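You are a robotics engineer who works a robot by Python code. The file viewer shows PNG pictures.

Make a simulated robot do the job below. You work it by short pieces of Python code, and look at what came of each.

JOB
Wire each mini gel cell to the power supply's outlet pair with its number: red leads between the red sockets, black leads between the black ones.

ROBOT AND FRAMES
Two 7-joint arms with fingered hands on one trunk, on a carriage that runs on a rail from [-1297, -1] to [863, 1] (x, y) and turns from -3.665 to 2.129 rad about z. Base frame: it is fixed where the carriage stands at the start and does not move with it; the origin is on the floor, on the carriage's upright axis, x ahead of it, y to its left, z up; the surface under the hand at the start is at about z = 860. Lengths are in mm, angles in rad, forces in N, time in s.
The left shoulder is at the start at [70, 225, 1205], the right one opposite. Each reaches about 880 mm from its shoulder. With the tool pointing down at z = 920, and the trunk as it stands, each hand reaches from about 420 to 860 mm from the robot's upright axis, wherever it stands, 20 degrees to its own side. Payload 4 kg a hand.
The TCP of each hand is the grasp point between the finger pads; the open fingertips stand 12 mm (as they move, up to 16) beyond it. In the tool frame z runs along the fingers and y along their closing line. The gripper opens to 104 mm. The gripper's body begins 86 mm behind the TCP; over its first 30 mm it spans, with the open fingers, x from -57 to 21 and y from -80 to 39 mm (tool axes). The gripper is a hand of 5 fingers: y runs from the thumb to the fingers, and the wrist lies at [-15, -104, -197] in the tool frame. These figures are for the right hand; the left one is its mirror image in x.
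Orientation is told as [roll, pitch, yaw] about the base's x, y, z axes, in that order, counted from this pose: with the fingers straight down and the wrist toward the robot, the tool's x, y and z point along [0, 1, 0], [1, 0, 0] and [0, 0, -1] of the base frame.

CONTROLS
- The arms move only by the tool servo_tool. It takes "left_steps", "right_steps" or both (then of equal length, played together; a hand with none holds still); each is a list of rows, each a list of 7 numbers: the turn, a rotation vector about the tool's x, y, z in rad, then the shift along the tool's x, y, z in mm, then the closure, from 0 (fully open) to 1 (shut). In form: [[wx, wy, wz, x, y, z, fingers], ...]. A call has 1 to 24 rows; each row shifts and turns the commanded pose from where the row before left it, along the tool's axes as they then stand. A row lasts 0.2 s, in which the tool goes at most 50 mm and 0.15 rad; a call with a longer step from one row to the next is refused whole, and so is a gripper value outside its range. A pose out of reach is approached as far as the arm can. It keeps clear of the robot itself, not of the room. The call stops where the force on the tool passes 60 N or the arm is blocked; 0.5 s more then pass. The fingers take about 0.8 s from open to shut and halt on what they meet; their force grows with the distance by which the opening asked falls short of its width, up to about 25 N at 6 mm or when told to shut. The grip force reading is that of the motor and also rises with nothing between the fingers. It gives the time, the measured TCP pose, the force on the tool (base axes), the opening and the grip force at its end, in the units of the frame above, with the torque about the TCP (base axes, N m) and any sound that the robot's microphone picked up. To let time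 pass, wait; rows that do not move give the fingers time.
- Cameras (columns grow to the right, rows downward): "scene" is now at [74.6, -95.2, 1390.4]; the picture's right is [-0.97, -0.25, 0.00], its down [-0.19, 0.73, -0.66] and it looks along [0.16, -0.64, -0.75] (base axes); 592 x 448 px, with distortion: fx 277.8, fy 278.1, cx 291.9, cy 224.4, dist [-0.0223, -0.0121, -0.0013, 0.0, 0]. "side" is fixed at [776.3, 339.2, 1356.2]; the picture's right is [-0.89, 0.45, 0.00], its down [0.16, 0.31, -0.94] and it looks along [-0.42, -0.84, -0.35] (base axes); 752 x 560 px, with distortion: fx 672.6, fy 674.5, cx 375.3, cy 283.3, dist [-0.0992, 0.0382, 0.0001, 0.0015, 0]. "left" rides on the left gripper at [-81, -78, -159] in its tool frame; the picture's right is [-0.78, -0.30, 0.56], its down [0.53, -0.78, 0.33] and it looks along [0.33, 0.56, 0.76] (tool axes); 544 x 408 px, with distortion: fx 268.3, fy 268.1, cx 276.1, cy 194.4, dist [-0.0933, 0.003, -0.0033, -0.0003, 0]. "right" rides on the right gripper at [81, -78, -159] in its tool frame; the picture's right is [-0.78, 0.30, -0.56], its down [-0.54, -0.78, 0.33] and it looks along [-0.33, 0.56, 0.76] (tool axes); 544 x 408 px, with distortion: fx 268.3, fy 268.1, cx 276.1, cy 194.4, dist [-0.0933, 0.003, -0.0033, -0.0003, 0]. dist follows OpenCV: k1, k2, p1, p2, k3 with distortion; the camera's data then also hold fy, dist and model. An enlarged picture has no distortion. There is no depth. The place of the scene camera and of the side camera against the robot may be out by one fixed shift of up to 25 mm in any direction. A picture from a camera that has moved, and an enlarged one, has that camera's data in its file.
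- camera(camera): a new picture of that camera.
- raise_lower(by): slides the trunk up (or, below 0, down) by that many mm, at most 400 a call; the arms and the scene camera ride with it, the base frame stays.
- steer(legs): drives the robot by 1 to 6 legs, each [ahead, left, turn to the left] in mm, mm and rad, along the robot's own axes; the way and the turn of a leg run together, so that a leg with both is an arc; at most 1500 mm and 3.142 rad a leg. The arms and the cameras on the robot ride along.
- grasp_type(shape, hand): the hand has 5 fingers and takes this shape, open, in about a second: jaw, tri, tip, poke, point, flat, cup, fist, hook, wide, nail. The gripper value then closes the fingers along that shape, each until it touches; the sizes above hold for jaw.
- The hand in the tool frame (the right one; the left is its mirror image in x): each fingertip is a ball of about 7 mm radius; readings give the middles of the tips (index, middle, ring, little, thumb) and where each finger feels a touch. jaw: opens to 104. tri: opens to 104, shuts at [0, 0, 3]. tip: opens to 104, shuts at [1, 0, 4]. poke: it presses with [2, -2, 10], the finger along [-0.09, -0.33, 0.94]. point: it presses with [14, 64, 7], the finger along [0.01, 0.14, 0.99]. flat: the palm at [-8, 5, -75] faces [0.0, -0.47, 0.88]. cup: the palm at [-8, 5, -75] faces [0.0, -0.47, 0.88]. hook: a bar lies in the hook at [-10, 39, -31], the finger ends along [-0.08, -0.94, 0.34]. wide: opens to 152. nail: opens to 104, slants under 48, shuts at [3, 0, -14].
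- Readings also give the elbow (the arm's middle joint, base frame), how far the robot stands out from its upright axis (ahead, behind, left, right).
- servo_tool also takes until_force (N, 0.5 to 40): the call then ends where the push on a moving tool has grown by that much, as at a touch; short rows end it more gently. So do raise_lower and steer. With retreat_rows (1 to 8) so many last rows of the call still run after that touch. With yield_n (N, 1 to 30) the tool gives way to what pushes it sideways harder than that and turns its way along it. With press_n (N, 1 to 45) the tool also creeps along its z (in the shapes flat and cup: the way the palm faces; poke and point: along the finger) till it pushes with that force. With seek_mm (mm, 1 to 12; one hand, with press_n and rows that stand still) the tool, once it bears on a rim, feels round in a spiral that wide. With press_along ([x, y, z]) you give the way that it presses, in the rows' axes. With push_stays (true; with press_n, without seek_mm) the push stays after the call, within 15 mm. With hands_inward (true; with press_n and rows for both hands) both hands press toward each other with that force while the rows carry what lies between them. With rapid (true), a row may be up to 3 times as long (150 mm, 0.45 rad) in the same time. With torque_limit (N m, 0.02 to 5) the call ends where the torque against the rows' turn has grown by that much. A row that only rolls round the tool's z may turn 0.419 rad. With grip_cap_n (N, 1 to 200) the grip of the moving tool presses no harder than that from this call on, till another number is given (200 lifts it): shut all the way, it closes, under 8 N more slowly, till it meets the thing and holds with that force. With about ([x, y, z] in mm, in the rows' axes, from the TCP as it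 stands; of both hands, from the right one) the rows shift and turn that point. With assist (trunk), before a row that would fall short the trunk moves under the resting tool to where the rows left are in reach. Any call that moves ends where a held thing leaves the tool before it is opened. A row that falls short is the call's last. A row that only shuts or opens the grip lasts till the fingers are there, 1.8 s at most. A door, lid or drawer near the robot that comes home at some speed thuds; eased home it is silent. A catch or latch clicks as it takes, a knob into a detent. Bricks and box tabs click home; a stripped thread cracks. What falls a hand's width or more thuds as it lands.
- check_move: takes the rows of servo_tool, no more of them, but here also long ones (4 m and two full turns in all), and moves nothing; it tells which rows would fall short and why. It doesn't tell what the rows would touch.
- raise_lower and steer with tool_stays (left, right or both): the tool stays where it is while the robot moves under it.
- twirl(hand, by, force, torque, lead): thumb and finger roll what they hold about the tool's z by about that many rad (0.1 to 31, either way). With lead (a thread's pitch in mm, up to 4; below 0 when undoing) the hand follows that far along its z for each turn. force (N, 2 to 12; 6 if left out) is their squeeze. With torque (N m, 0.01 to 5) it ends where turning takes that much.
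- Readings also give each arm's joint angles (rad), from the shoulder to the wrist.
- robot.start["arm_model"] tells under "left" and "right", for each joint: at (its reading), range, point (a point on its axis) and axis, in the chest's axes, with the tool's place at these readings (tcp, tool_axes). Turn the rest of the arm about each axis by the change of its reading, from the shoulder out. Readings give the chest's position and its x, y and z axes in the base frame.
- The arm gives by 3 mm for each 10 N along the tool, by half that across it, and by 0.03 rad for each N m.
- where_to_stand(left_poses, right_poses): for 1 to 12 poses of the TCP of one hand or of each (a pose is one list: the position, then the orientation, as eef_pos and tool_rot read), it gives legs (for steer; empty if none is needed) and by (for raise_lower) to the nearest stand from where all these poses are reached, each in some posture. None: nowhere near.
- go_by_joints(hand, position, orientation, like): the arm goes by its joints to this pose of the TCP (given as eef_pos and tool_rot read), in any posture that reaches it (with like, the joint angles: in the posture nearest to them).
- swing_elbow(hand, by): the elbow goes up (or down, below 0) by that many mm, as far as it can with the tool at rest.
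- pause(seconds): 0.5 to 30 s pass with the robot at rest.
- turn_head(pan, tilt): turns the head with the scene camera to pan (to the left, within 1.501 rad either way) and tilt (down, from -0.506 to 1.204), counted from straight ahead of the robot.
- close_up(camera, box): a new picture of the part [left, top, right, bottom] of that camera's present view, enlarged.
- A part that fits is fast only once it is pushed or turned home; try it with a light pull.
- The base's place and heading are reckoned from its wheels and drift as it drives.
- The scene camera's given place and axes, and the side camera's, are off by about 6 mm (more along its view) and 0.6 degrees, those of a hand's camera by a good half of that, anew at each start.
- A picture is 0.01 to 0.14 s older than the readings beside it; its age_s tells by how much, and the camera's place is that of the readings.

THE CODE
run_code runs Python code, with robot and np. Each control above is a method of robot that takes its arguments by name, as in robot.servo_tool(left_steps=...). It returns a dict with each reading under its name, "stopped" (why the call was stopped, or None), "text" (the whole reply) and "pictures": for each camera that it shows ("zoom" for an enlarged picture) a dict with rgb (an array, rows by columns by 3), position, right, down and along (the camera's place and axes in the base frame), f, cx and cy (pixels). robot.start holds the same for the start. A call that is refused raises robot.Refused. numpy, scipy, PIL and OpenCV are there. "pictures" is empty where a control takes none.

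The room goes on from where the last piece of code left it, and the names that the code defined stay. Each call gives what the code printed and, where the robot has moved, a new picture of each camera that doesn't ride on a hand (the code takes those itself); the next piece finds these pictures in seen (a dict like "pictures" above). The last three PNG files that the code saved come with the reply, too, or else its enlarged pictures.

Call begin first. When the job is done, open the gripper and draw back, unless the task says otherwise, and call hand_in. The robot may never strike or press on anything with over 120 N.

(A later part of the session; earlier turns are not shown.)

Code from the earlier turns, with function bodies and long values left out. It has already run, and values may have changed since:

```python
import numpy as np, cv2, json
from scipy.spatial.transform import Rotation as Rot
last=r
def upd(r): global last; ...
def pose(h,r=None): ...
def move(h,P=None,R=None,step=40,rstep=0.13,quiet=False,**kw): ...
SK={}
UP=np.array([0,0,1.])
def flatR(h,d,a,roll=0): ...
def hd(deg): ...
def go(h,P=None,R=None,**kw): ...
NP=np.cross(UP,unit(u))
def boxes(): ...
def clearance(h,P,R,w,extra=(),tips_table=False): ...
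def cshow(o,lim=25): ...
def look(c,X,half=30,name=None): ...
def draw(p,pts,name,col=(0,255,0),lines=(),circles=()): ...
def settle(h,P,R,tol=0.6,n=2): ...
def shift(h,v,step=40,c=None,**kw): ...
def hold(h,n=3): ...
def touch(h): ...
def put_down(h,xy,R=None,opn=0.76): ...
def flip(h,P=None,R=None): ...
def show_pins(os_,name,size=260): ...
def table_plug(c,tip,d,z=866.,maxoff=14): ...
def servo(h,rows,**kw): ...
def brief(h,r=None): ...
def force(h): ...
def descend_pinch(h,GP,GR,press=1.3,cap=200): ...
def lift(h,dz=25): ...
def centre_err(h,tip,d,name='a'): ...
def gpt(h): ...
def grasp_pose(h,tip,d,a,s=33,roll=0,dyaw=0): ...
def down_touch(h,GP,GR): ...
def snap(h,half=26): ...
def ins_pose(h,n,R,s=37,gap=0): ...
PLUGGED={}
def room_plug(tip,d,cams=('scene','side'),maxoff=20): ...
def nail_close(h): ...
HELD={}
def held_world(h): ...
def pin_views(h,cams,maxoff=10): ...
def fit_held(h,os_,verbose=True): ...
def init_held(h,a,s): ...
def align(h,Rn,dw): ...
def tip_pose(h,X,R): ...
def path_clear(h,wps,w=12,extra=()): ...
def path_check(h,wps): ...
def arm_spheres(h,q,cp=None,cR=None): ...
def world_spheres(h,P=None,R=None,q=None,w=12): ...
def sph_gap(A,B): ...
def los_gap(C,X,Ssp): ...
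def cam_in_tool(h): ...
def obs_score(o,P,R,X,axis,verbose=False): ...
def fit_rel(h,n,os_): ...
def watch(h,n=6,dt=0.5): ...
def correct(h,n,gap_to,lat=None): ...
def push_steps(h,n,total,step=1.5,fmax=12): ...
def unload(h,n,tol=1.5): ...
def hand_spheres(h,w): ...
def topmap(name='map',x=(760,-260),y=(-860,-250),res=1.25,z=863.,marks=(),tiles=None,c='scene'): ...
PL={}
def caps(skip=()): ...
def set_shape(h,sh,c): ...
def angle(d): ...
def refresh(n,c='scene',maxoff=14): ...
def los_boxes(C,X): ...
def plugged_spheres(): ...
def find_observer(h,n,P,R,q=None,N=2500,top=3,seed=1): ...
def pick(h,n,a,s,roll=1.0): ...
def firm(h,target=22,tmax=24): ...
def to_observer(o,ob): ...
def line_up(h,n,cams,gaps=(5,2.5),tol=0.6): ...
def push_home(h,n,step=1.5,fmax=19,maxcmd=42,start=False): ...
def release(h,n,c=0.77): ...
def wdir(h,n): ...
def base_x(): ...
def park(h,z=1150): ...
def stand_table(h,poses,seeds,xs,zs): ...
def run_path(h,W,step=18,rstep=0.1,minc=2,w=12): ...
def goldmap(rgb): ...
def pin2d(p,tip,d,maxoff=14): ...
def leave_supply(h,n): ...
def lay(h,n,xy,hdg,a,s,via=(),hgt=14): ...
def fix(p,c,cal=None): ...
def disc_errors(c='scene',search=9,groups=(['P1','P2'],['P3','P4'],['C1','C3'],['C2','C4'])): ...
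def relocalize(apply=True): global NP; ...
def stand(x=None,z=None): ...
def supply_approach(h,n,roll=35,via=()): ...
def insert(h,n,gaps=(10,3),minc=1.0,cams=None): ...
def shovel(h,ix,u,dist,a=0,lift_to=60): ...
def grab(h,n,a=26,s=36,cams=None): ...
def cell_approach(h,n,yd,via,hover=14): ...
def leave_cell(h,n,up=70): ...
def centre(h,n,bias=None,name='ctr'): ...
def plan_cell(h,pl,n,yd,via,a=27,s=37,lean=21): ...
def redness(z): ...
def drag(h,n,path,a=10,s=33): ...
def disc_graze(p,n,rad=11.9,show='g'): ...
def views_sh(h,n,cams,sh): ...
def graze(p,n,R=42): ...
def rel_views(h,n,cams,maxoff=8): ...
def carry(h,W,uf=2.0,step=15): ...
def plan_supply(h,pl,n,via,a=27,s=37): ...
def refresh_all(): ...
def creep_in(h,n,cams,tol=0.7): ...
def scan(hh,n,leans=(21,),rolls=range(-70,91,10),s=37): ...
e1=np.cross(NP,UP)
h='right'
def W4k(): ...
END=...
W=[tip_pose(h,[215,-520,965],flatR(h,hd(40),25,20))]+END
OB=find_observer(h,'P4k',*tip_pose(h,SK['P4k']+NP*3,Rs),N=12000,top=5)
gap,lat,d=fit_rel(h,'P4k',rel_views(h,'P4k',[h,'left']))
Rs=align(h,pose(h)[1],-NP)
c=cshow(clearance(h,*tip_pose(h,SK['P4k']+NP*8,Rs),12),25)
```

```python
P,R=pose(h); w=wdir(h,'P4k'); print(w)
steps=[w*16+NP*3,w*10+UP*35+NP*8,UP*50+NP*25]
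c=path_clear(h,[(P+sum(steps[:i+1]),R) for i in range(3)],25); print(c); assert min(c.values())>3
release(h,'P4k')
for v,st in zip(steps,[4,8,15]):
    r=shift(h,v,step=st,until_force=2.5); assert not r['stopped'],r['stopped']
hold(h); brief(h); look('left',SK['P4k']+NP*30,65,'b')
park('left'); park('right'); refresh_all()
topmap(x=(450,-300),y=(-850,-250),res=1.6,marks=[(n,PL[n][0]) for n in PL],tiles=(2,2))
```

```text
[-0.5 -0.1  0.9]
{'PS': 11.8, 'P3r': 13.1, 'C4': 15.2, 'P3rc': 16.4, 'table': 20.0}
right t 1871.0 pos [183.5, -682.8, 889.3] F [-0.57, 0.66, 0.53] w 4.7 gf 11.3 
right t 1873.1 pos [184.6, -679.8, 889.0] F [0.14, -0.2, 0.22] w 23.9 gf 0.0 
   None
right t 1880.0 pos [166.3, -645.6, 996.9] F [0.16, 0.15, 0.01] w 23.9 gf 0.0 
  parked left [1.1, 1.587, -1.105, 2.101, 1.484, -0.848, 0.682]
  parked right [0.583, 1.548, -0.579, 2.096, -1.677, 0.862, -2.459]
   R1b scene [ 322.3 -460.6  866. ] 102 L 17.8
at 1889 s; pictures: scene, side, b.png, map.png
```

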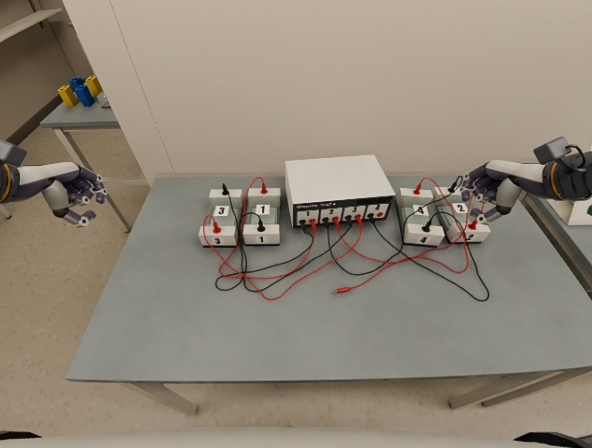

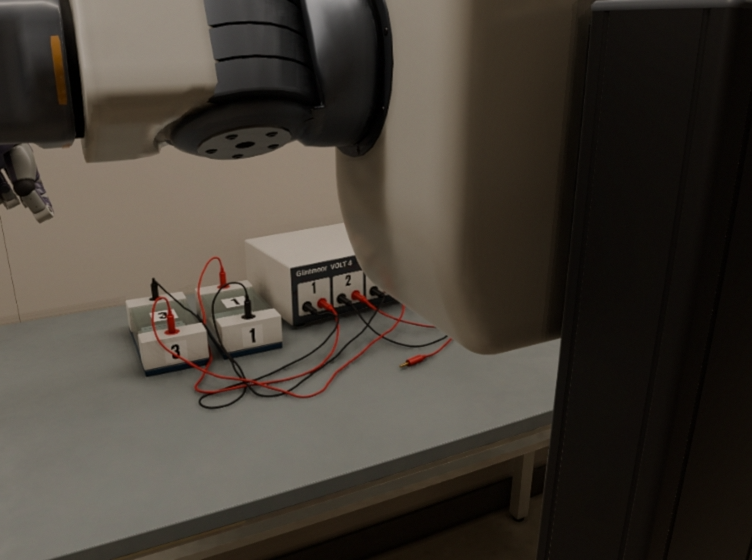

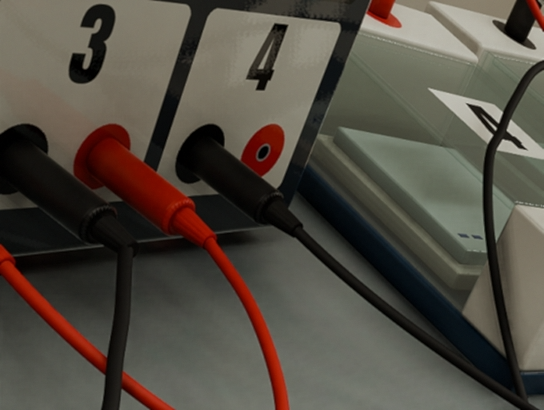

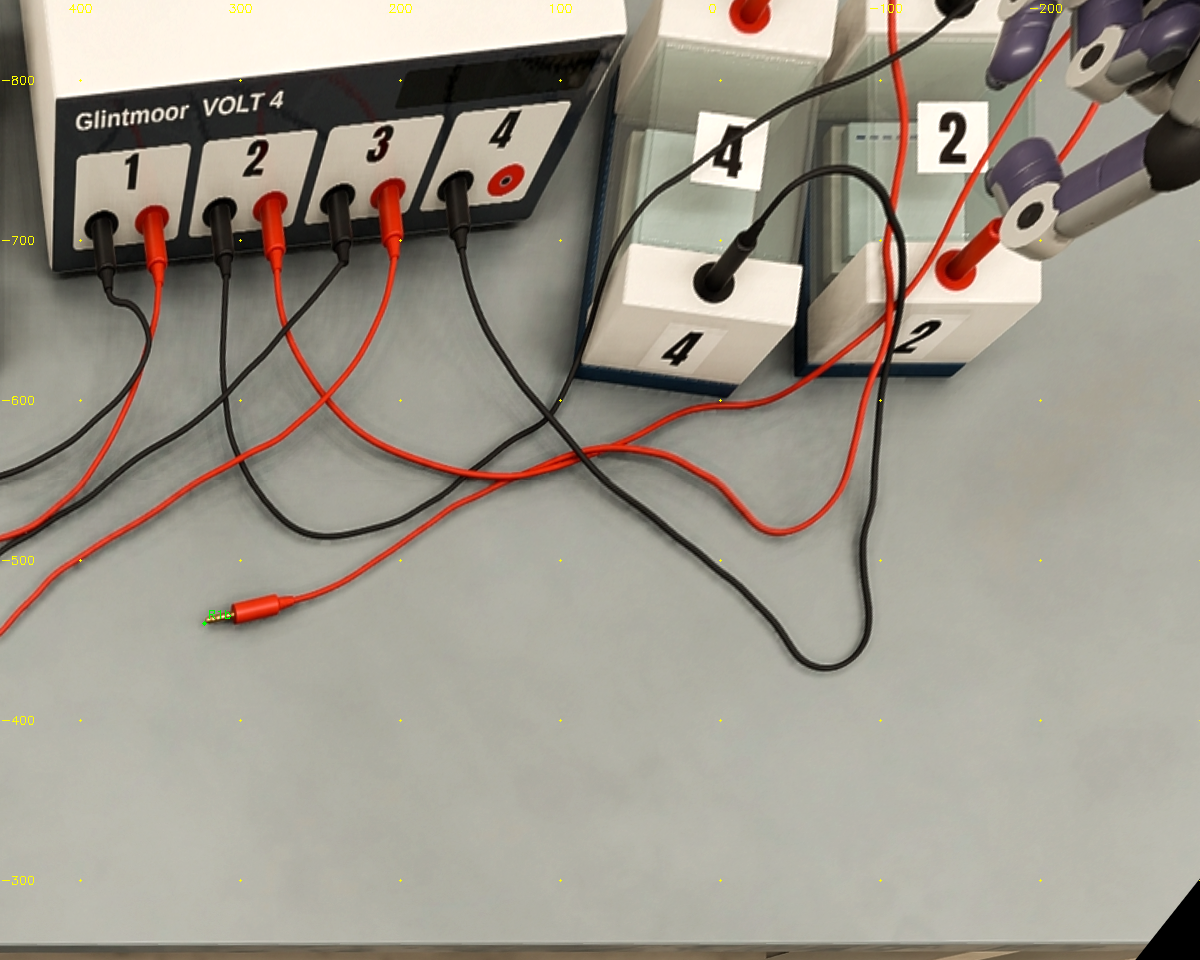

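```python
_boxes0=boxes
def boxes():
    B=[b for b in _boxes0() if b[0]!='C4']; n,c,A,hs=[b for b in _boxes0() if b[0]=='C4'][0]
    return B+[('C4',c,A,np.array([48.3,95,30])),('C4f',c-A[1]*77.5*np.sign(A[1][1])*-1,A,np.array([50,17.8,30]))]
print([ (b[0],b[1]) for b in boxes()][-2:])
h='right'; GP,GR=grasp_pose(h,*PL['R1b'],27,37,1)
go(h,GP+UP*160,GR,quiet=True); print(last['right_joint angles'],last['right_elbow'])
if last['right_elbow'][2]<1180: upd(robot.swing_elbow(hand=h,by=80.)); print(last['right_joint angles'],last['right_elbow'])
init_held(h,23,36); Rs=flatR(h,-NP,23,14)
W=[(GP+UP*70,GR),(GP,GR),(GP+UP*40,GR),tip_pose(h,[260,-480,960],flatR(h,hd(70),23,5)),tip_pose(h,[190,-540,990],flatR(h,hd(20),23,12)),tip_pose(h,SK['P4r']+NP*40+UP*70,Rs),tip_pose(h,SK['P4r']+NP*5,Rs),tip_pose(h,SK['P4r']-NP*20,Rs)]
t=path_check(h,W); print(t); assert t.startswith('every')
grab(h,'R1b',27,37,cams=[h,'side','scene']); shift(h,[0,0,8],step=8); hold(h,3); print(touch(h),last['right_joint angles'])
fit_held(h,pin_views(h,[h,'side','scene']))
t,d=held_world(h); look(h,t-d*25,35,'a');
```

```text
[('C4', array([  30.8, -702.4,  890. ])), ('C4f', array([  41.1, -625.6,  890. ]))]
[0.503, 0.997, -0.801, 2.119, -2.196, 0.897, -2.285] [-66.4, -174.7, 1166.0]
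[0.958, 1.119, -1.354, 2.122, -2.222, 0.682, -2.059] [-84.6, -204.8, 1238.3]
every row is in reach
  clear {'table': 2.2}
right t 1900.4 pos [290.6, -468.4, 853.7] F [-0.61, -0.01, 1.43] w 22.7 gf 0.0 
  touch [[-3.3, 22.5, -7.6], None, None, None, None] [array([ 291.1, -487.8,  866.6]), array([ 282. , -450.7,  869.5])]
  hand cam: tip [ 323.5 -461.   866. ] s 37.9, plug off toward index -0.1, yaw -0.1
right t 1902.6 pos [291.2, -468.2, 853.9] F [-0.17, 0.09, 3.01] w 7.1 gf 4.7 
   [[2.4, 6.0, -12.4], None, None, None, [1.6, -6.9, -14.3]]
right t 1904.2 pos [289.7, -468.4, 859.0] F [0.01, -0.04, -0.28] w 6.3 gf 3.2 
   [[2.7, 4.7, -11.6], None, None, None, [2.5, -6.8, -13.6]]
right t 1906.8 pos [289.6, -467.7, 880.0] F [0.3, 0.4, -0.4] w 4.7 gf 10.9 
  held: tip [35.  -4.6  3.8] sd [0.3 0.3 0.7] lean 24.4 side -5.1 s 37.2 axis at grip [  1.2  -1.3 -11.4]
   res [('right', [-0.0, -0.0, -0.0]), ('side', [0.2, 0.6, 0.2]), ('scene', [-0.1, 0.7, 0.1])]
[[4.7, 2.5, -11.3], None, None, None, [3.7, -7.7, -12.8]] [0.728, 0.984, -1.388, 1.869, -2.463, 0.476, -2.051]
  held: tip [36.3 -5.4  3.5] sd [0.3 0.3 0.7] lean 21.0 side -6.6 s 38.1 axis at grip [  1.   -1.  -10.1]
   res [('right', [0.0, 0.1, -0.0]), ('side', [-0.1, -0.6, 0.2]), ('scene', [-0.5, -0.8, -0.1])]
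at 1908 s; pictures: scene, side, ctr.png, a.png
```

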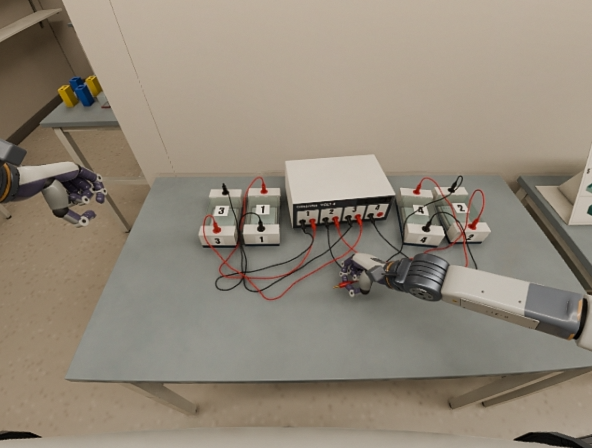

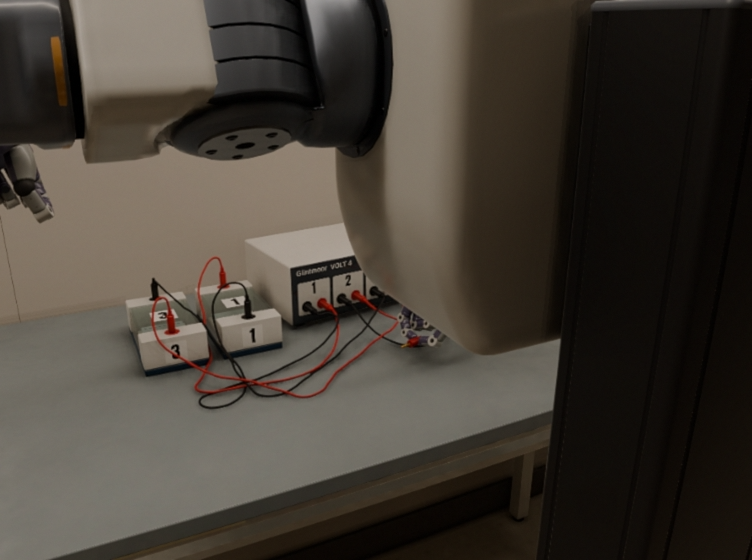

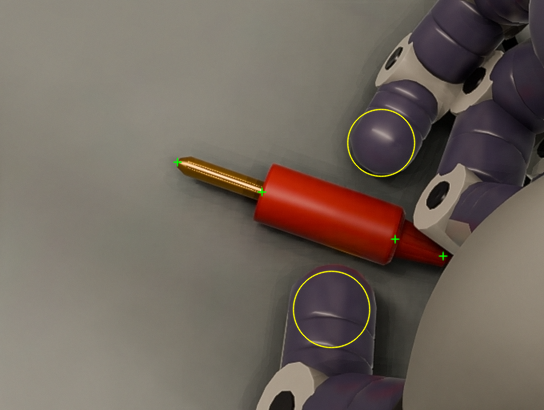

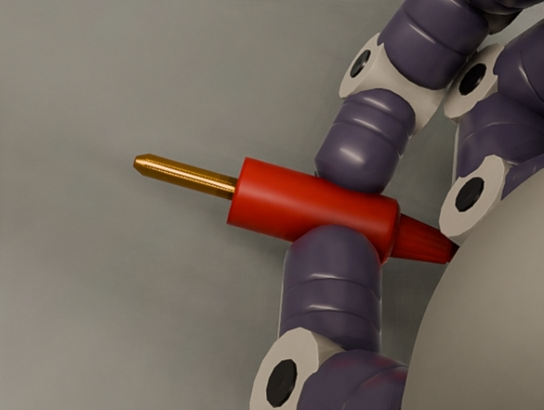

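```python
Rs=align(h,flatR(h,-NP,23,14),-NP)
run_path(h,[tip_pose(h,[270,-465,960],flatR(h,hd(72),23,5)),tip_pose(h,[200,-520,990],flatR(h,hd(25),23,12)),tip_pose(h,SK['P4r']+NP*80+UP*75+e1*14,Rs),tip_pose(h,SK['P4r']+NP*25+UP*55+e1*8,Rs)],step=11,rstep=0.07)
fit_held(h,pin_views(h,[h,'scene']))
def table4():
    for roll in [6,10,14,18,22]:
        Rs=align(h,flatR(h,-NP,23,roll),-NP); print(roll,'full',cshow(clearance(h,*tip_pose(h,SK['P4r']-NP*19,Rs),8),12),'gap4',cshow(clearance(h,*tip_pose(h,SK['P4r']+NP*4,Rs),8),12),'gap10',cshow(clearance(h,*tip_pose(h,SK['P4r']+NP*10,Rs),8),6))
table4()
OB=find_observer(h,'P4r',*tip_pose(h,SK['P4r']+NP*3,Rs),N=20000,top=6)
look('scene',[150,-600,900],150,'b');
```

```text
path {} every row is in reach
right t 1917.2 pos [152.8, -644.1, 945.4] F [0.3, 0.2, -0.2] w 4.8 gf 11.4 
  q [0.92, 0.618, -1.093, 1.41, -2.592, 1.588, -0.752] elbow [29.6, -298.4, 1164.0] [[3.1, 2.9, -12.2], None, None, None, [4.5, -8.2, -13.6]]
   no pin in scene None
  held: tip [35.6 -3.1  2.2] sd [1.  1.6 3.5] lean 19.9 side -4.1 s 36.7 axis at grip [  1.2  -0.4 -10.2]
   res [('right', [0.0, -0.0, 0.0])]
6 full {'P4k': -2.9, 'P4kc': 1.7, 'PS': 9.2} gap4 {'P4kc': 0.1, 'P4k': 5.9, 'C4f': 5.9, 'C4': 6.7} gap10 {'P4kc': 0.1, 'C4f': 3.6, 'C4': 5.3}
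10 full {'P4k': -0.9, 'P4kc': 3.5, 'PS': 9.2, 'C4': 10.8} gap4 {'P4kc': 2.1, 'C4f': 4.6, 'C4': 5.2, 'P4k': 7.1} gap10 {'C4f': 2.0, 'P4kc': 2.1, 'C4': 3.7}
14 full {'P4k': 1.1, 'P4kc': 5.3, 'PS': 9.2, 'C4': 9.5} gap4 {'C4f': 2.9, 'C4': 3.9, 'P4kc': 4.1, 'P4k': 8.5} gap10 {'C4f': 0.8, 'C4': 2.5, 'P4kc': 4.1}
18 full {'P4k': 3.0, 'P4kc': 7.1, 'C4': 7.9, 'PS': 9.2, 'C4f': 10.9} gap4 {'C4f': 1.1, 'C4': 2.4, 'P4kc': 6.0, 'P4k': 9.8} gap10 {'C4f': -0.8, 'C4': 0.9, 'P4kc': 6.0}
22 full {'P4k': 4.9, 'C4': 6.0, 'C4f': 8.1, 'P4kc': 8.9, 'PS': 9.2} gap4 {'C4f': -0.8, 'C4': 0.6, 'P4kc': 7.9, 'P4k': 11.2} gap10 {'C4f': -2.3, 'C4': -0.8}
  obs [ 314.7 -514.3  987.4] [-1.5, 0.13, -2.12] {'los': 8.5, 'az': 50.4, 'el': 17.2, 'dist': 409.4, 'clear': 43.7, 'gap': 78.6, 'margin': 0.5}
  obs [ 298.  -489.4  971.4] [-1.63, 0.2, -2.12] {'los': 6.0, 'az': 54.0, 'el': 20.6, 'dist': 395.5, 'clear': 45.1, 'gap': 86.2, 'margin': 0.5}
  obs [ 364.7 -504.8  984.2] [-1.37, 0.33, -2.09] {'los': 9.7, 'az': 49.0, 'el': 15.3, 'dist': 440.7, 'clear': 50.2, 'gap': 123.2, 'margin': 0.7}
  obs [ 345.7 -555.1  983. ] [-1.55, 0.4, -1.59] {'los': 7.7, 'az': 52.1, 'el': 18.1, 'dist': 438.1, 'clear': 46.4, 'gap': 116.1, 'margin': 0.9}
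  obs [ 373.5 -530.2 1004.9] [-1.32, 0.13, -2.06] {'los': 10.1, 'az': 48.2, 'el': 14.7, 'dist': 463.8, 'clear': 49.6, 'gap': 114.2, 'margin': 0.7}
  obs [ 325.6 -493.  1022.3] [-1.52, 0.29, -2.13] {'los': 8.8, 'az': 45.8, 'el': 16.9, 'dist': 434.9, 'clear': 80.9, 'gap': 71.7, 'margin': 0.7}
at 1917 s; pictures: scene, side, b.png
```

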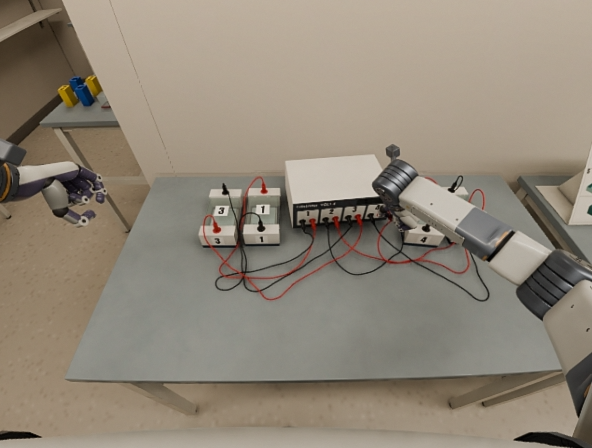

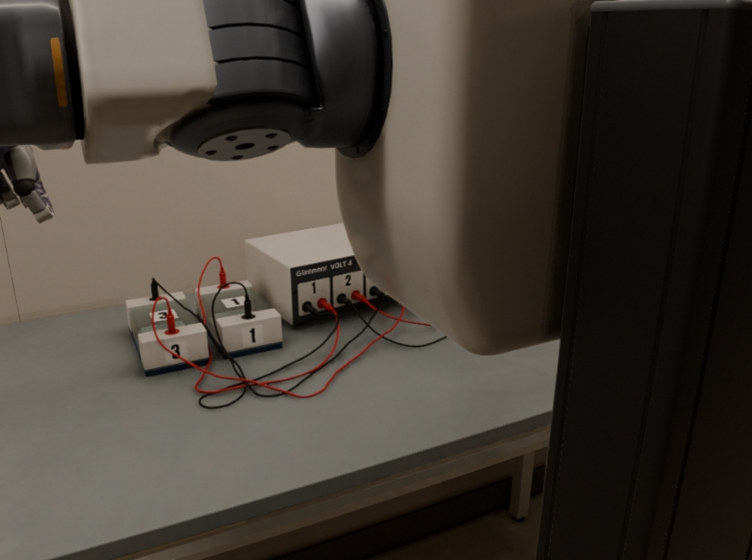

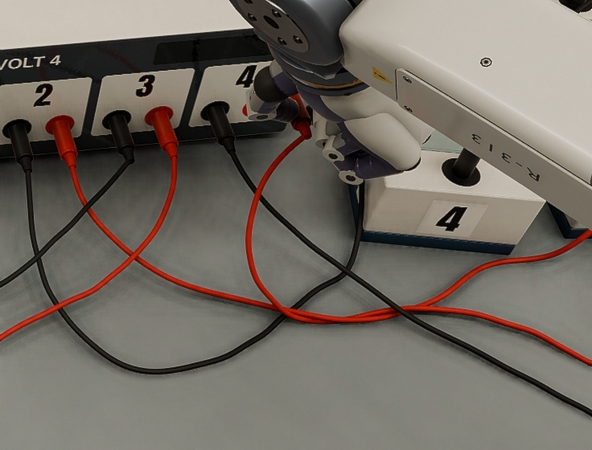

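```python
to_observer('left',OB[2]); fit_held(h,pin_views(h,[h,'left'])); table4()
look('left',SK['P4r']+NP*35+UP*20,80,'b'); look(h,SK['P4r']+NP*35+UP*20-e1*25,70,'c');
```

```text
obs path {} every row is in reach
  gap to other arm 156
  held: tip [35.8 -1.4  3.8] sd [0.3 0.3 0.5] lean 23.6 side -2.2 s 37.7 axis at grip [  1.3   0.1 -11.2]
   res [('right', [0.0, -0.0, 0.0]), ('left', [-0.0, 0.5, -0.1])]
6 full {'P4k': -3.9, 'P4kc': -0.1, 'PS': 11.4} gap4 {'P4kc': -0.9, 'C4f': 5.5, 'C4': 6.7, 'P4k': 7.2} gap10 {'P4kc': -0.9, 'C4f': 3.5, 'C4': 5.2}
10 full {'P4k': -1.9, 'P4kc': 1.8, 'C4': 10.9, 'PS': 11.4} gap4 {'P4kc': 1.1, 'C4f': 4.1, 'C4': 5.3, 'P4k': 8.2} gap10 {'P4kc': 1.1, 'C4f': 2.2, 'C4': 3.9}
14 full {'P4k': -0.0, 'P4kc': 3.6, 'C4': 9.7, 'PS': 11.4, 'C4f': 11.8} gap4 {'C4f': 2.7, 'P4kc': 3.0, 'C4': 4.1, 'P4k': 9.3} gap10 {'C4f': 0.9, 'C4': 2.6, 'P4kc': 3.0}
18 full {'P4k': 1.9, 'P4kc': 5.5, 'C4': 8.0, 'C4f': 9.1, 'PS': 11.4} gap4 {'C4f': 0.8, 'C4': 2.4, 'P4kc': 4.9, 'P4k': 10.6} gap10 {'C4f': -0.7, 'C4': 1.0, 'P4kc': 4.9}
22 full {'P4k': 3.9, 'C4': 6.0, 'C4f': 6.2, 'P4kc': 7.3, 'PS': 11.4} gap4 {'C4f': -1.2, 'C4': 0.5, 'P4kc': 6.9, 'P4k': 11.9} gap10 {'C4f': -2.7, 'C4': -1.0}
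at 1922 s; pictures: scene, side, b.png, c.png
```

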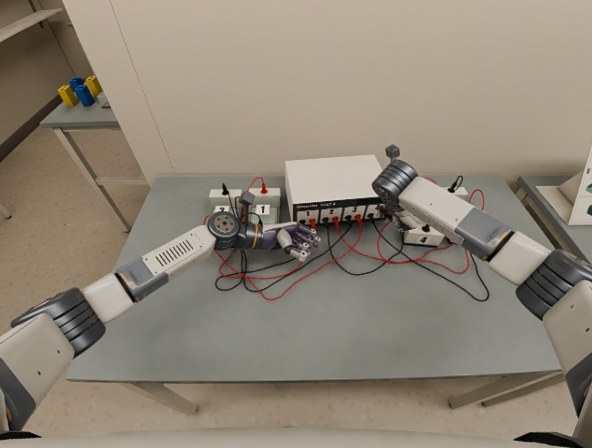

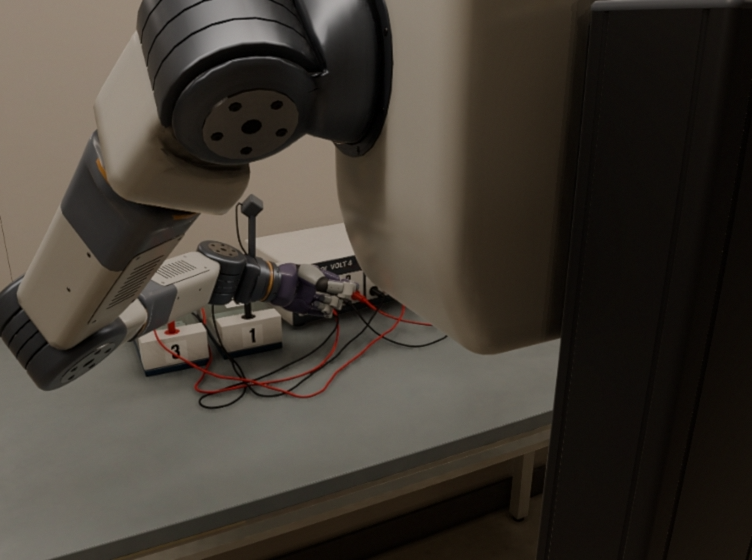

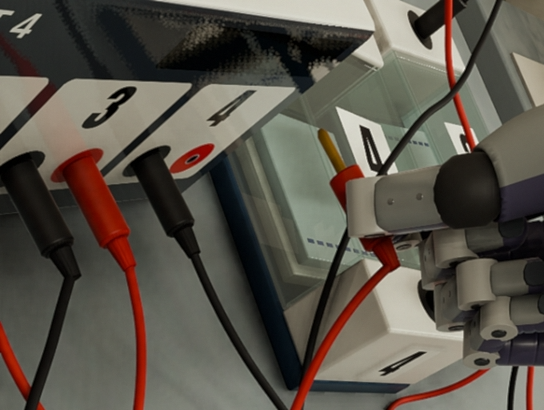

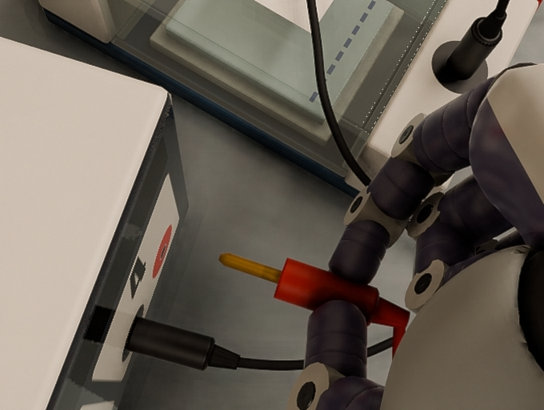

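```python
R0s=align(h,flatR(h,-NP,23,13),-NP)
Ry=Rot.from_rotvec(UP*np.radians(-3)).as_matrix()@R0s
print('rear goes left by',((Ry@HELD[h][1])*-50)@e1)
W=[tip_pose(h,SK['P4r']+NP*10+UP*40+e1*5,Ry),tip_pose(h,SK['P4r']+NP*8+UP*18+e1*2,Ry),tip_pose(h,SK['P4r']+NP*7+e1*0.5,Ry)]
c=path_clear(h,W,8); t=path_check(h,W); print(c,t); assert t.startswith('every') and min(c.values())>-0.5
move(h,*W[0],step=5,rstep=0.03,quiet=True); hold(h,2); fit_held(h,pin_views(h,[h,'left'])); print(held_world(h)[0]-SK['P4r'])
r=move(h,*W[1],step=2,quiet=True,until_force=2.5); hold(h,3); brief(h); print(r['stopped'],touch(h))
look('left',SK['P4r']+NP*35+UP*10,70,'b'); look(h,SK['P4r']+NP*35+UP*10-e1*25,60,'c');
```

```text
rear goes left by 2.6167978121471918
{'P4kc': 1.8, 'C4f': 4.5, 'C4': 6.2, 'P4k': 10.0, 'P3rc': 30.0} every row is in reach
  held: tip [37.5 -2.8  4.2] sd [0.3 0.3 0.6] lean 24.3 side -2.0 s 39.5 axis at grip [  1.5  -1.4 -12. ]
   res [('right', [-0.0, 0.0, 0.0]), ('left', [0.0, -0.1, -0.0])]
[ 3.8  9.9 39.9]
right t 1927.3 pos [151.6, -660.7, 907.7] F [0.32, -0.2, -0.16] w 4.8 gf 11.2 
None [[3.2, 2.4, -12.0], None, None, None, [4.1, -7.9, -12.7]]
at 1927 s; pictures: scene, side, b.png, c.png
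```

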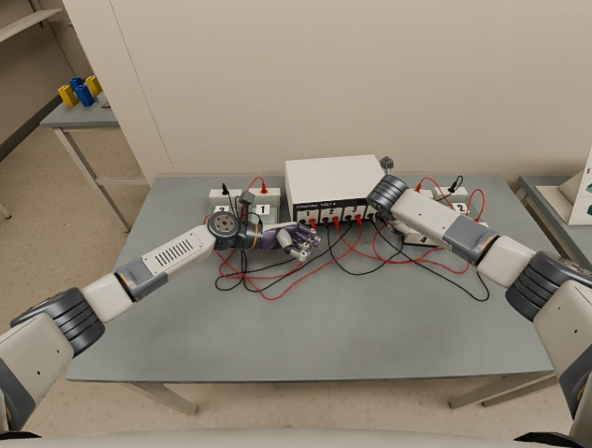

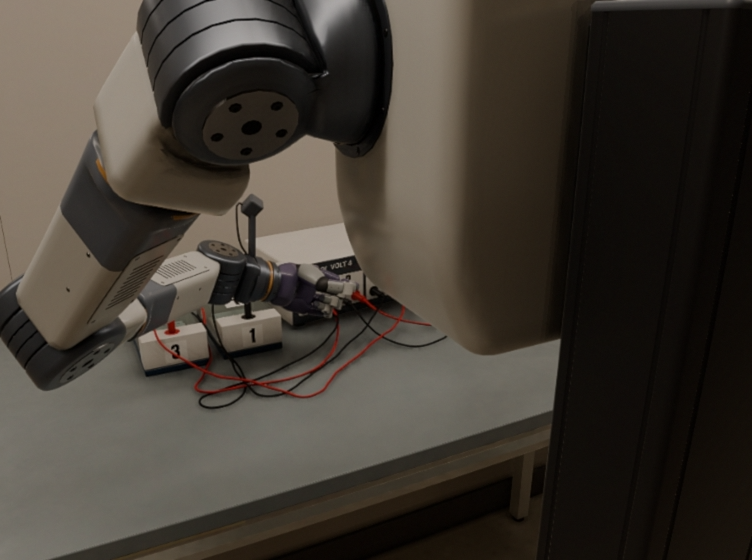

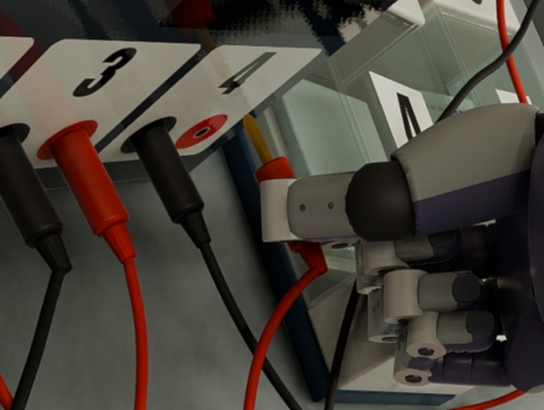

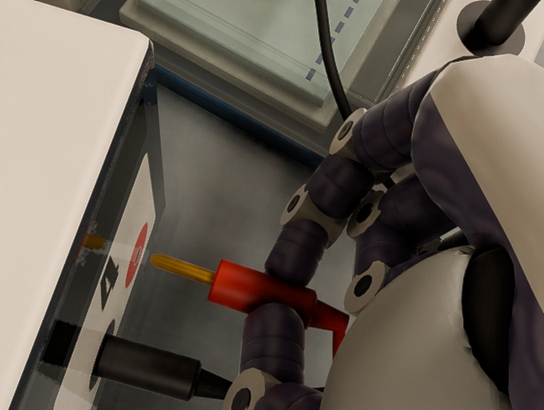

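```python
r=move(h,*tip_pose(h,SK['P4r']+NP*7+e1*0.5,Ry),step=1.5,quiet=True,until_force=3); hold(h,3); brief(h); print(r['stopped'],touch(h),force(h))
gap,lat,d=fit_rel(h,'P4r',rel_views(h,'P4r',[h,'left']))
look('left',SK['P4r']+NP*35+UP*5,70,'b'); look(h,SK['P4r']+NP*35+UP*5-e1*25,60,'c');
```

```text
right t 1930.9 pos [149.4, -659.9, 890.1] F [0.0, -0.15, 0.11] w 4.8 gf 11.3 
None [[4.4, 2.8, -12.7], None, None, None, [4.1, -8.2, -13.7]] [ 0.  -0.1  0.1]
   right disc (array([ 0.7,  0.1, -1.1]), np.float64(10.16), np.float64(0.97)) pin (np.float64(17.8), np.float64(4.0))
   left disc (array([-0.6, -0.1, -0.7]), np.float64(10.04), np.float64(0.8)) pin (np.float64(16.9), np.float64(4.1))
  gap 7.2 lateral [1.4 0.2 1.6] sd [0.2 0.3 0.2] tilt 2.9 [-2.9 -0.3 -0.2] res [('right', [0.0, -0.1, -0.0]), ('left', [-0.0, 0.1, 0.0])]
at 1931 s; pictures: scene, side, rel.png, b.png, c.png
```

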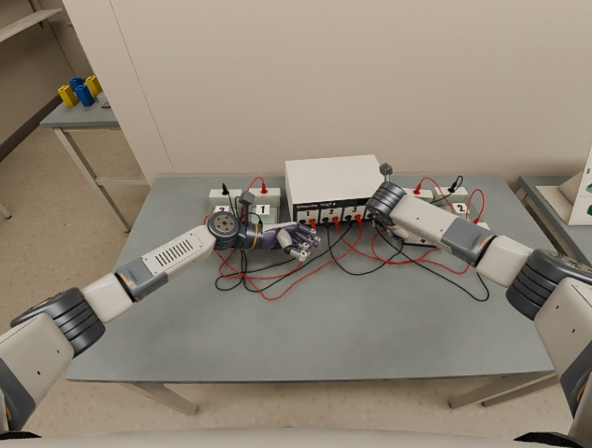

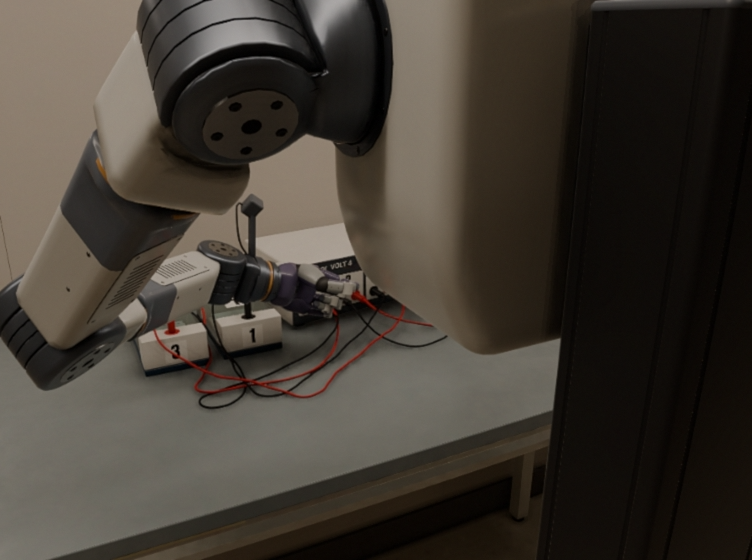

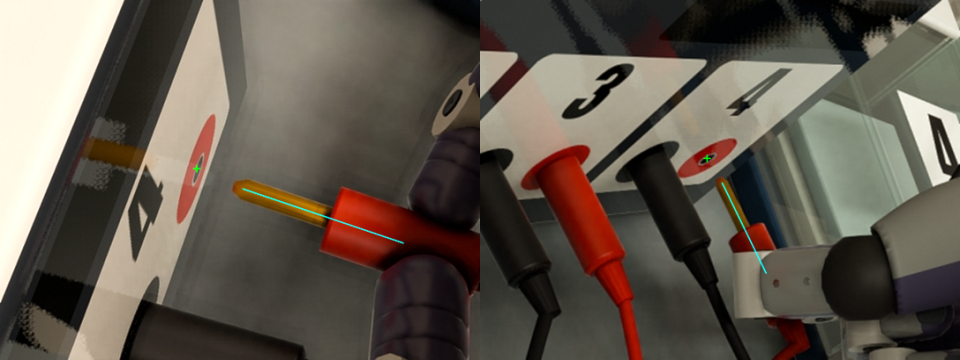

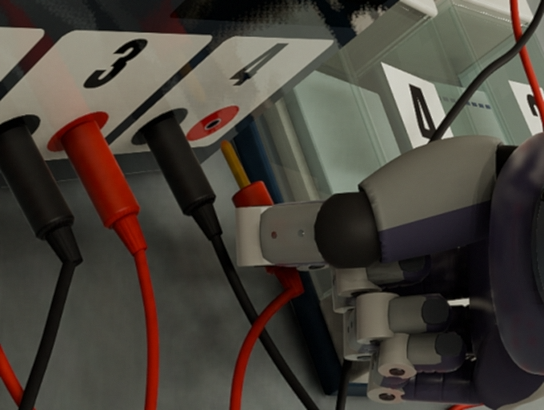

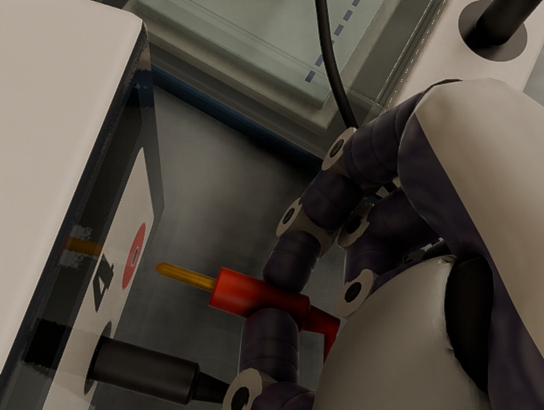

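```python
Ry=Rot.from_rotvec(UP*np.radians(-1.5)).as_matrix()@align(h,pose(h)[1],-NP)
r=move(h,*tip_pose(h,SK['P4r']+NP*3,Ry),step=1.5,rstep=0.01,quiet=True,until_force=3); hold(h,3); print(r['stopped'],force(h))
gap,lat,d=fit_rel(h,'P4r',rel_views(h,'P4r',[h,'left']))
for i in range(4):
    if np.linalg.norm(lat)<0.6: break
    shift(h,-lat*0.8); hold(h,3); gap,lat,d=fit_rel(h,'P4r',rel_views(h,'P4r',[h,'left'])); print(force(h))
assert np.linalg.norm(lat)<0.9
sn,why=push_home(h,'P4r',maxcmd=12)
look('left',SK['P4r']+NP*25+UP*5,55,'b'); look(h,SK['P4r']+NP*20,45,'c');
```

```text
None [-0.2  0.1 -0. ]
   right disc (array([-2.2, -0.3, -8. ]), np.float64(10.68), np.float64(0.88)) pin (np.float64(18.0), np.float64(4.0))
   left disc (array([-0.5, -0.1, -0.6]), np.float64(10.01), np.float64(0.82)) pin (np.float64(16.9), np.float64(4.1))
  gap 3.9 lateral [-0.4 -0.   0.6] sd [0.2 0.3 0.2] tilt 1.0 [-1.  -0.1  0.2] res [('right', [-0.0, 0.0, -0.0]), ('left', [0.0, -0.0, 0.0])]
   right disc (array([0.7, 0.1, 0.1]), np.float64(10.08), np.float64(0.98)) pin (np.float64(17.9), np.float64(4.0))
   left disc (array([-0.6, -0.1, -0.7]), np.float64(10.02), np.float64(0.78)) pin (np.float64(16.6), np.float64(4.0))
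  gap 3.9 lateral [-0.3 -0.  -0.6] sd [0.2 0.3 0.2] tilt 1.0 [-1.  -0.1 -0.2] res [('right', [-0.0, 0.3, 0.0]), ('left', [0.0, -0.3, -0.0])]
[ 0.2 -0.   0.2]
   right disc (array([ 0.6,  0.1, -0.2]), np.float64(10.12), np.float64(0.98)) pin (np.float64(17.9), np.float64(4.0))
   left disc (array([-0.5, -0.1, -0.7]), np.float64(10.01), np.float64(0.82)) pin (np.float64(16.9), np.float64(3.9))
  gap 3.8 lateral [-0.3 -0.  -0.6] sd [0.2 0.3 0.2] tilt 1.2 [-1.1 -0.1 -0.5] res [('right', [-0.0, 0.1, 0.0]), ('left', [0.0, -0.1, -0.0])]
[ 0.3  0.1 -0.1]
   right disc (array([-0.5, -0.1, -2.6]), np.float64(10.29), np.float64(0.96)) pin (np.float64(18.0), np.float64(4.0))
   left disc (array([-0.6, -0.1, -0.5]), np.float64(10.0), np.float64(0.8)) pin (np.float64(16.5), np.float64(4.1))
  gap 3.8 lateral [0.6 0.1 0.4] sd [0.2 0.3 0.2] tilt 1.1 [-1.  -0.1 -0.3] res [('right', [-0.0, 0.2, -0.0]), ('left', [0.0, -0.2, 0.0])]
[ 0.1  0.1 -0.2]
   right disc (array([-2.4, -0.3, -6.9]), np.float64(10.63), np.float64(0.98)) pin (np.float64(17.9), np.float64(4.0))
   left disc (array([-0.5, -0.1, -0.6]), np.float64(10.01), np.float64(0.81)) pin (np.float64(16.5), np.float64(3.9))
  gap 4.0 lateral [-0.4 -0.  -0.7] sd [0.2 0.3 0.2] tilt 1.2 [-1.1 -0.1 -0.4] res [('right', [-0.0, 0.1, 0.0]), ('left', [-0.0, -0.1, -0.0])]
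[-0.1  0.  -0. ]
  depth:push/side -1.6:0.0/0.4 -0.1:0.0/0.4 1.8:-0.1/0.5 2.8:-0.0/0.5 4.1:0.2/0.3 6.7:1.2/0.3 7.1:2.3/0.1 8.7:2.5/0.4
  end: None snapped False gf 11.4 F [ 0.1  2.5 -0.1]
at 1945 s; pictures: scene, side, rel.png, b.png, c.png
```

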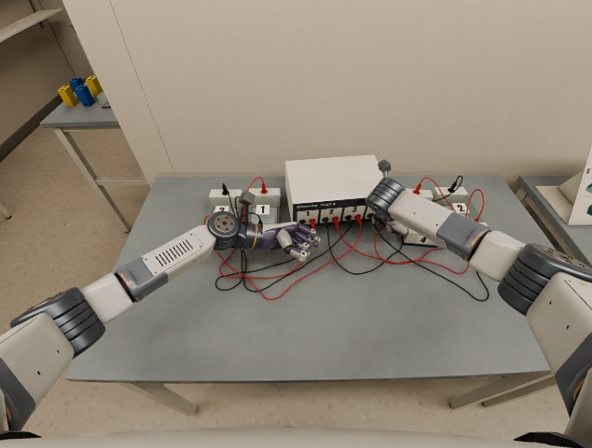

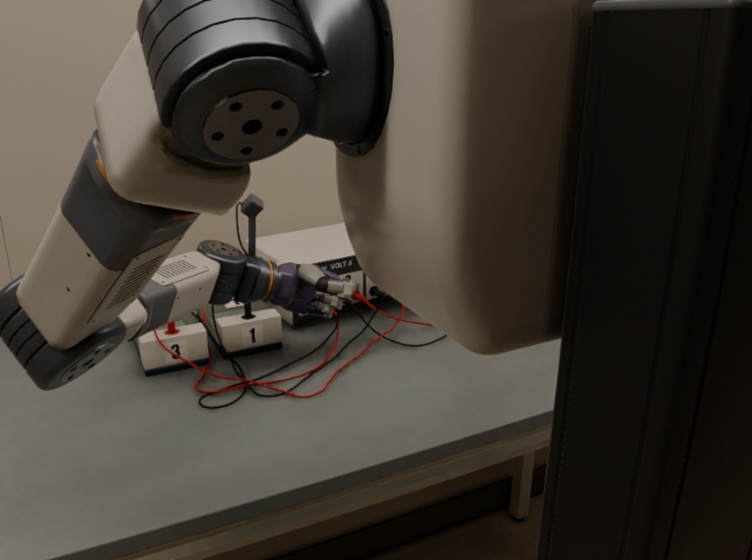

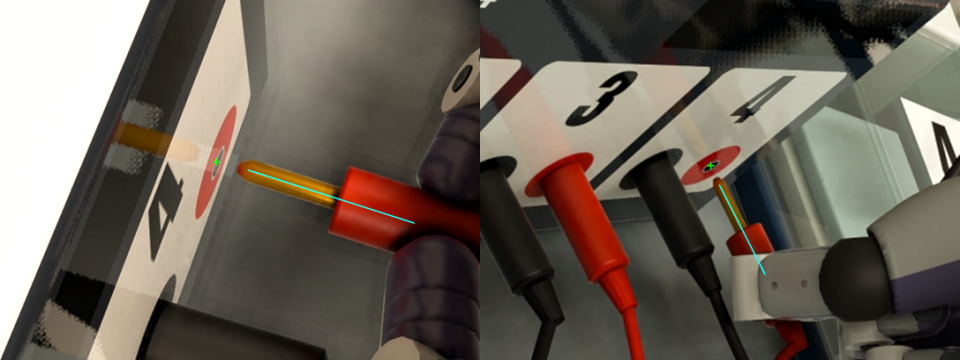

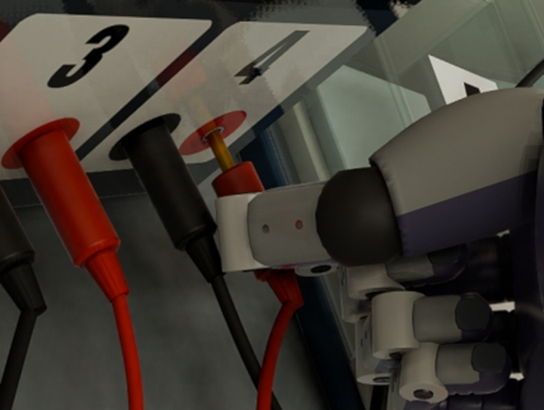

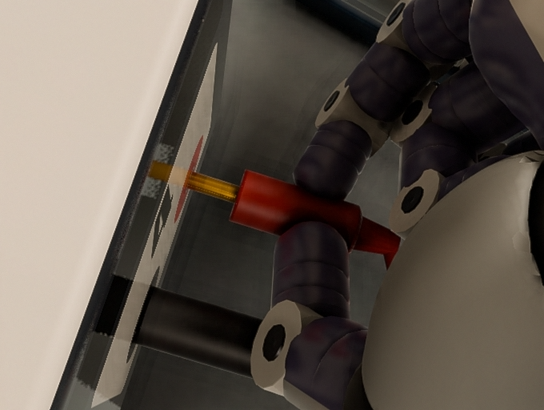

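```python
t,d=held_world(h); P,R=pose(h)
Rn=flatR(h,-NP,23,19)@flatR(h,-NP,23,13).T@R; Pn,_=tip_pose(h,t,Rn)
print('now',cshow(clearance(h,Pn,Rn,8),12),'full',cshow(clearance(h,Pn-NP*11,Rn,8),12))
move(h,Pn,Rn,step=2,rstep=0.02,quiet=True); hold(h,3); print(force(h),touch(h))
assert np.linalg.norm(force(h))<6
sn,why=push_home(h,'P4r',maxcmd=27)
look('left',SK['P4r']+NP*25+UP*5,55,'b'); look(h,SK['P4r']+NP*20,45,'c');
```

```text
now {'P4k': 2.3, 'P4kc': 4.3, 'C4': 5.3, 'C4f': 6.7} full {'P4k': 1.3, 'P4kc': 5.2, 'C4': 7.9, 'C4f': 9.1, 'PS': 10.2}
[ 0.6  0.6 -0.1] [[2.4, 3.6, -11.0], None, None, None, [3.2, -6.5, -12.5]]
  depth:push/side 7.9:3.4/1.0 11.2:3.0/1.5 12.1:3.4/0.9 13.0:3.6/1.2 13.6:5.4/1.0 13.8:7.0/0.8 14.7:9.3/0.7 15.8:10.0/1.2 16.4:11.2/1.5 17.3:13.2/2.3 21.7:8.6/1.2['snap'] 22.2:10.4/1.4
  end: home snapped True gf 24.8 F [-0.2 10.5  1. ]
at 1959 s; pictures: scene, side, b.png, c.png
```

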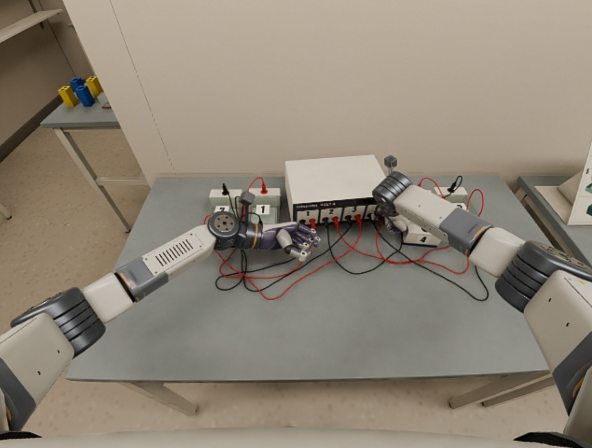

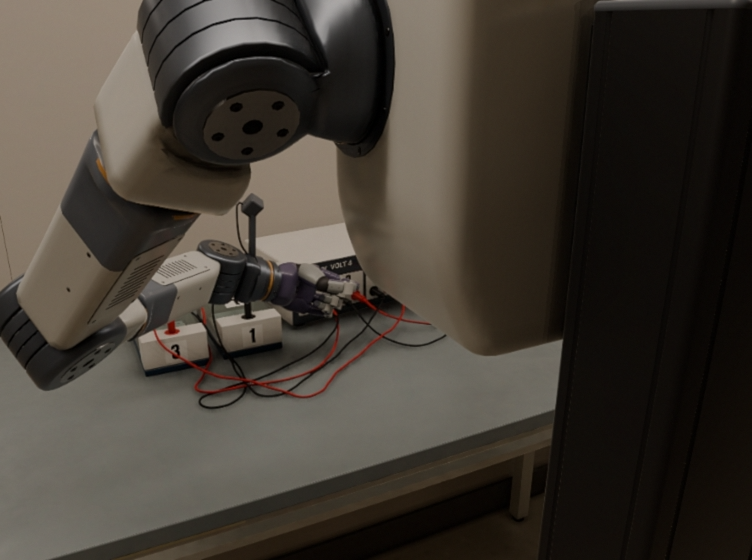

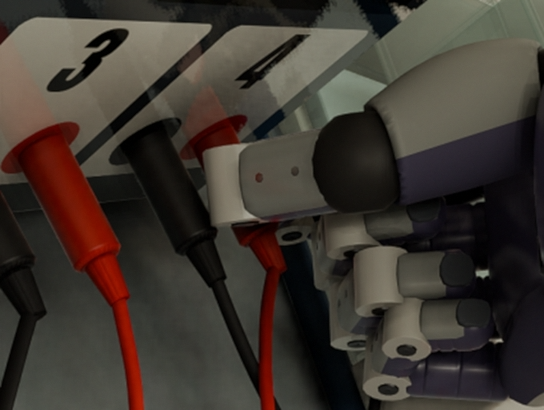

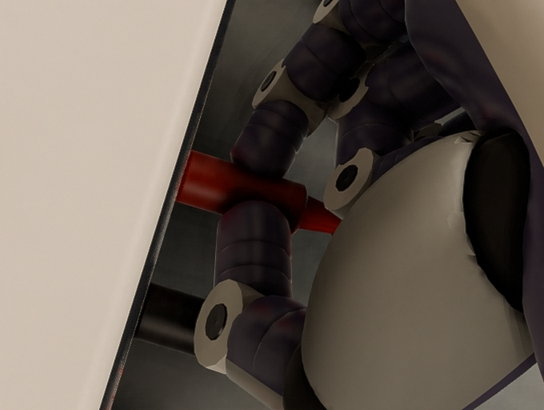

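```python
unload(h,'P4r'); P,R=pose(h); w=wdir(h,'P4r'); print(w,held_world(h)[0]-SK['P4r'])
PLUGGED['P4r']=1
for ww in [17,20,24]:
    for nm,steps in [('up',[UP*20+NP*1,UP*35+NP*8]),('mix',[w*6+UP*10,UP*40+NP*8]),('w',[w*14,UP*40+NP*8])]:
        print(ww,nm,path_clear(h,[(P,R)]+[(P+sum(steps[:i+1]),R) for i in range(2)],ww))
```

```text
right t 1962.1 pos [152.7, -687.7, 888.2] F [0.32, 1.09, 0.02] w 2.8 gf 25.5 
[-0.3 -0.   1. ] [  3.3 -19.8   0.1]
17 up {'P4rc': -0.1, 'P4k': 0.8, 'P4r': 2.5, 'C4': 4.8, 'P4kc': 4.9, 'C4f': 8.6, 'PS': 9.7, 'table': 27.1, 'P3r': 27.8}
17 mix {'P4rc': -0.1, 'P4k': 0.8, 'P4r': 2.7, 'C4': 3.5, 'P4kc': 4.9, 'C4f': 8.6, 'PS': 9.7, 'table': 27.1, 'P3r': 27.8}
17 w {'P4rc': -0.1, 'P4k': 0.8, 'C4': 0.9, 'P4r': 2.7, 'P4kc': 4.9, 'C4f': 8.6, 'PS': 9.7, 'table': 27.1, 'P3r': 27.8}
20 up {'P4rc': -0.1, 'P4k': 0.8, 'C4': 3.4, 'P4r': 3.9, 'P4kc': 4.9, 'C4f': 8.6, 'PS': 9.6, 'table': 26.6, 'P3r': 26.8}
20 mix {'P4rc': -0.1, 'P4k': 0.8, 'C4': 2.0, 'P4r': 4.2, 'P4kc': 4.9, 'C4f': 8.6, 'PS': 9.6, 'table': 26.6, 'P3r': 26.8}
20 w {'C4': -0.5, 'P4rc': -0.1, 'P4k': 0.8, 'P4r': 4.2, 'P4kc': 4.9, 'C4f': 8.6, 'PS': 9.6, 'table': 26.6, 'P3r': 26.8}
24 up {'P4rc': -0.1, 'P4k': 0.5, 'C4': 1.6, 'P4kc': 4.7, 'P4r': 5.3, 'C4f': 8.6, 'PS': 9.5, 'P3r': 25.4, 'table': 26.0, 'P3rc': 28.8}
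24 mix {'P4rc': -0.1, 'C4': 0.1, 'P4k': 0.5, 'P4kc': 4.7, 'P4r': 5.3, 'C4f': 8.6, 'PS': 9.5, 'P3r': 25.4, 'table': 26.0, 'P3rc': 28.8}
24 w {'C4': -2.3, 'P4rc': -0.1, 'P4k': 0.5, 'P4kc': 4.7, 'P4r': 5.3, 'C4f': 8.6, 'PS': 9.5, 'P3r': 25.4, 'table': 26.0, 'P3rc': 28.8}
at 1962 s; pictures: scene, side
```

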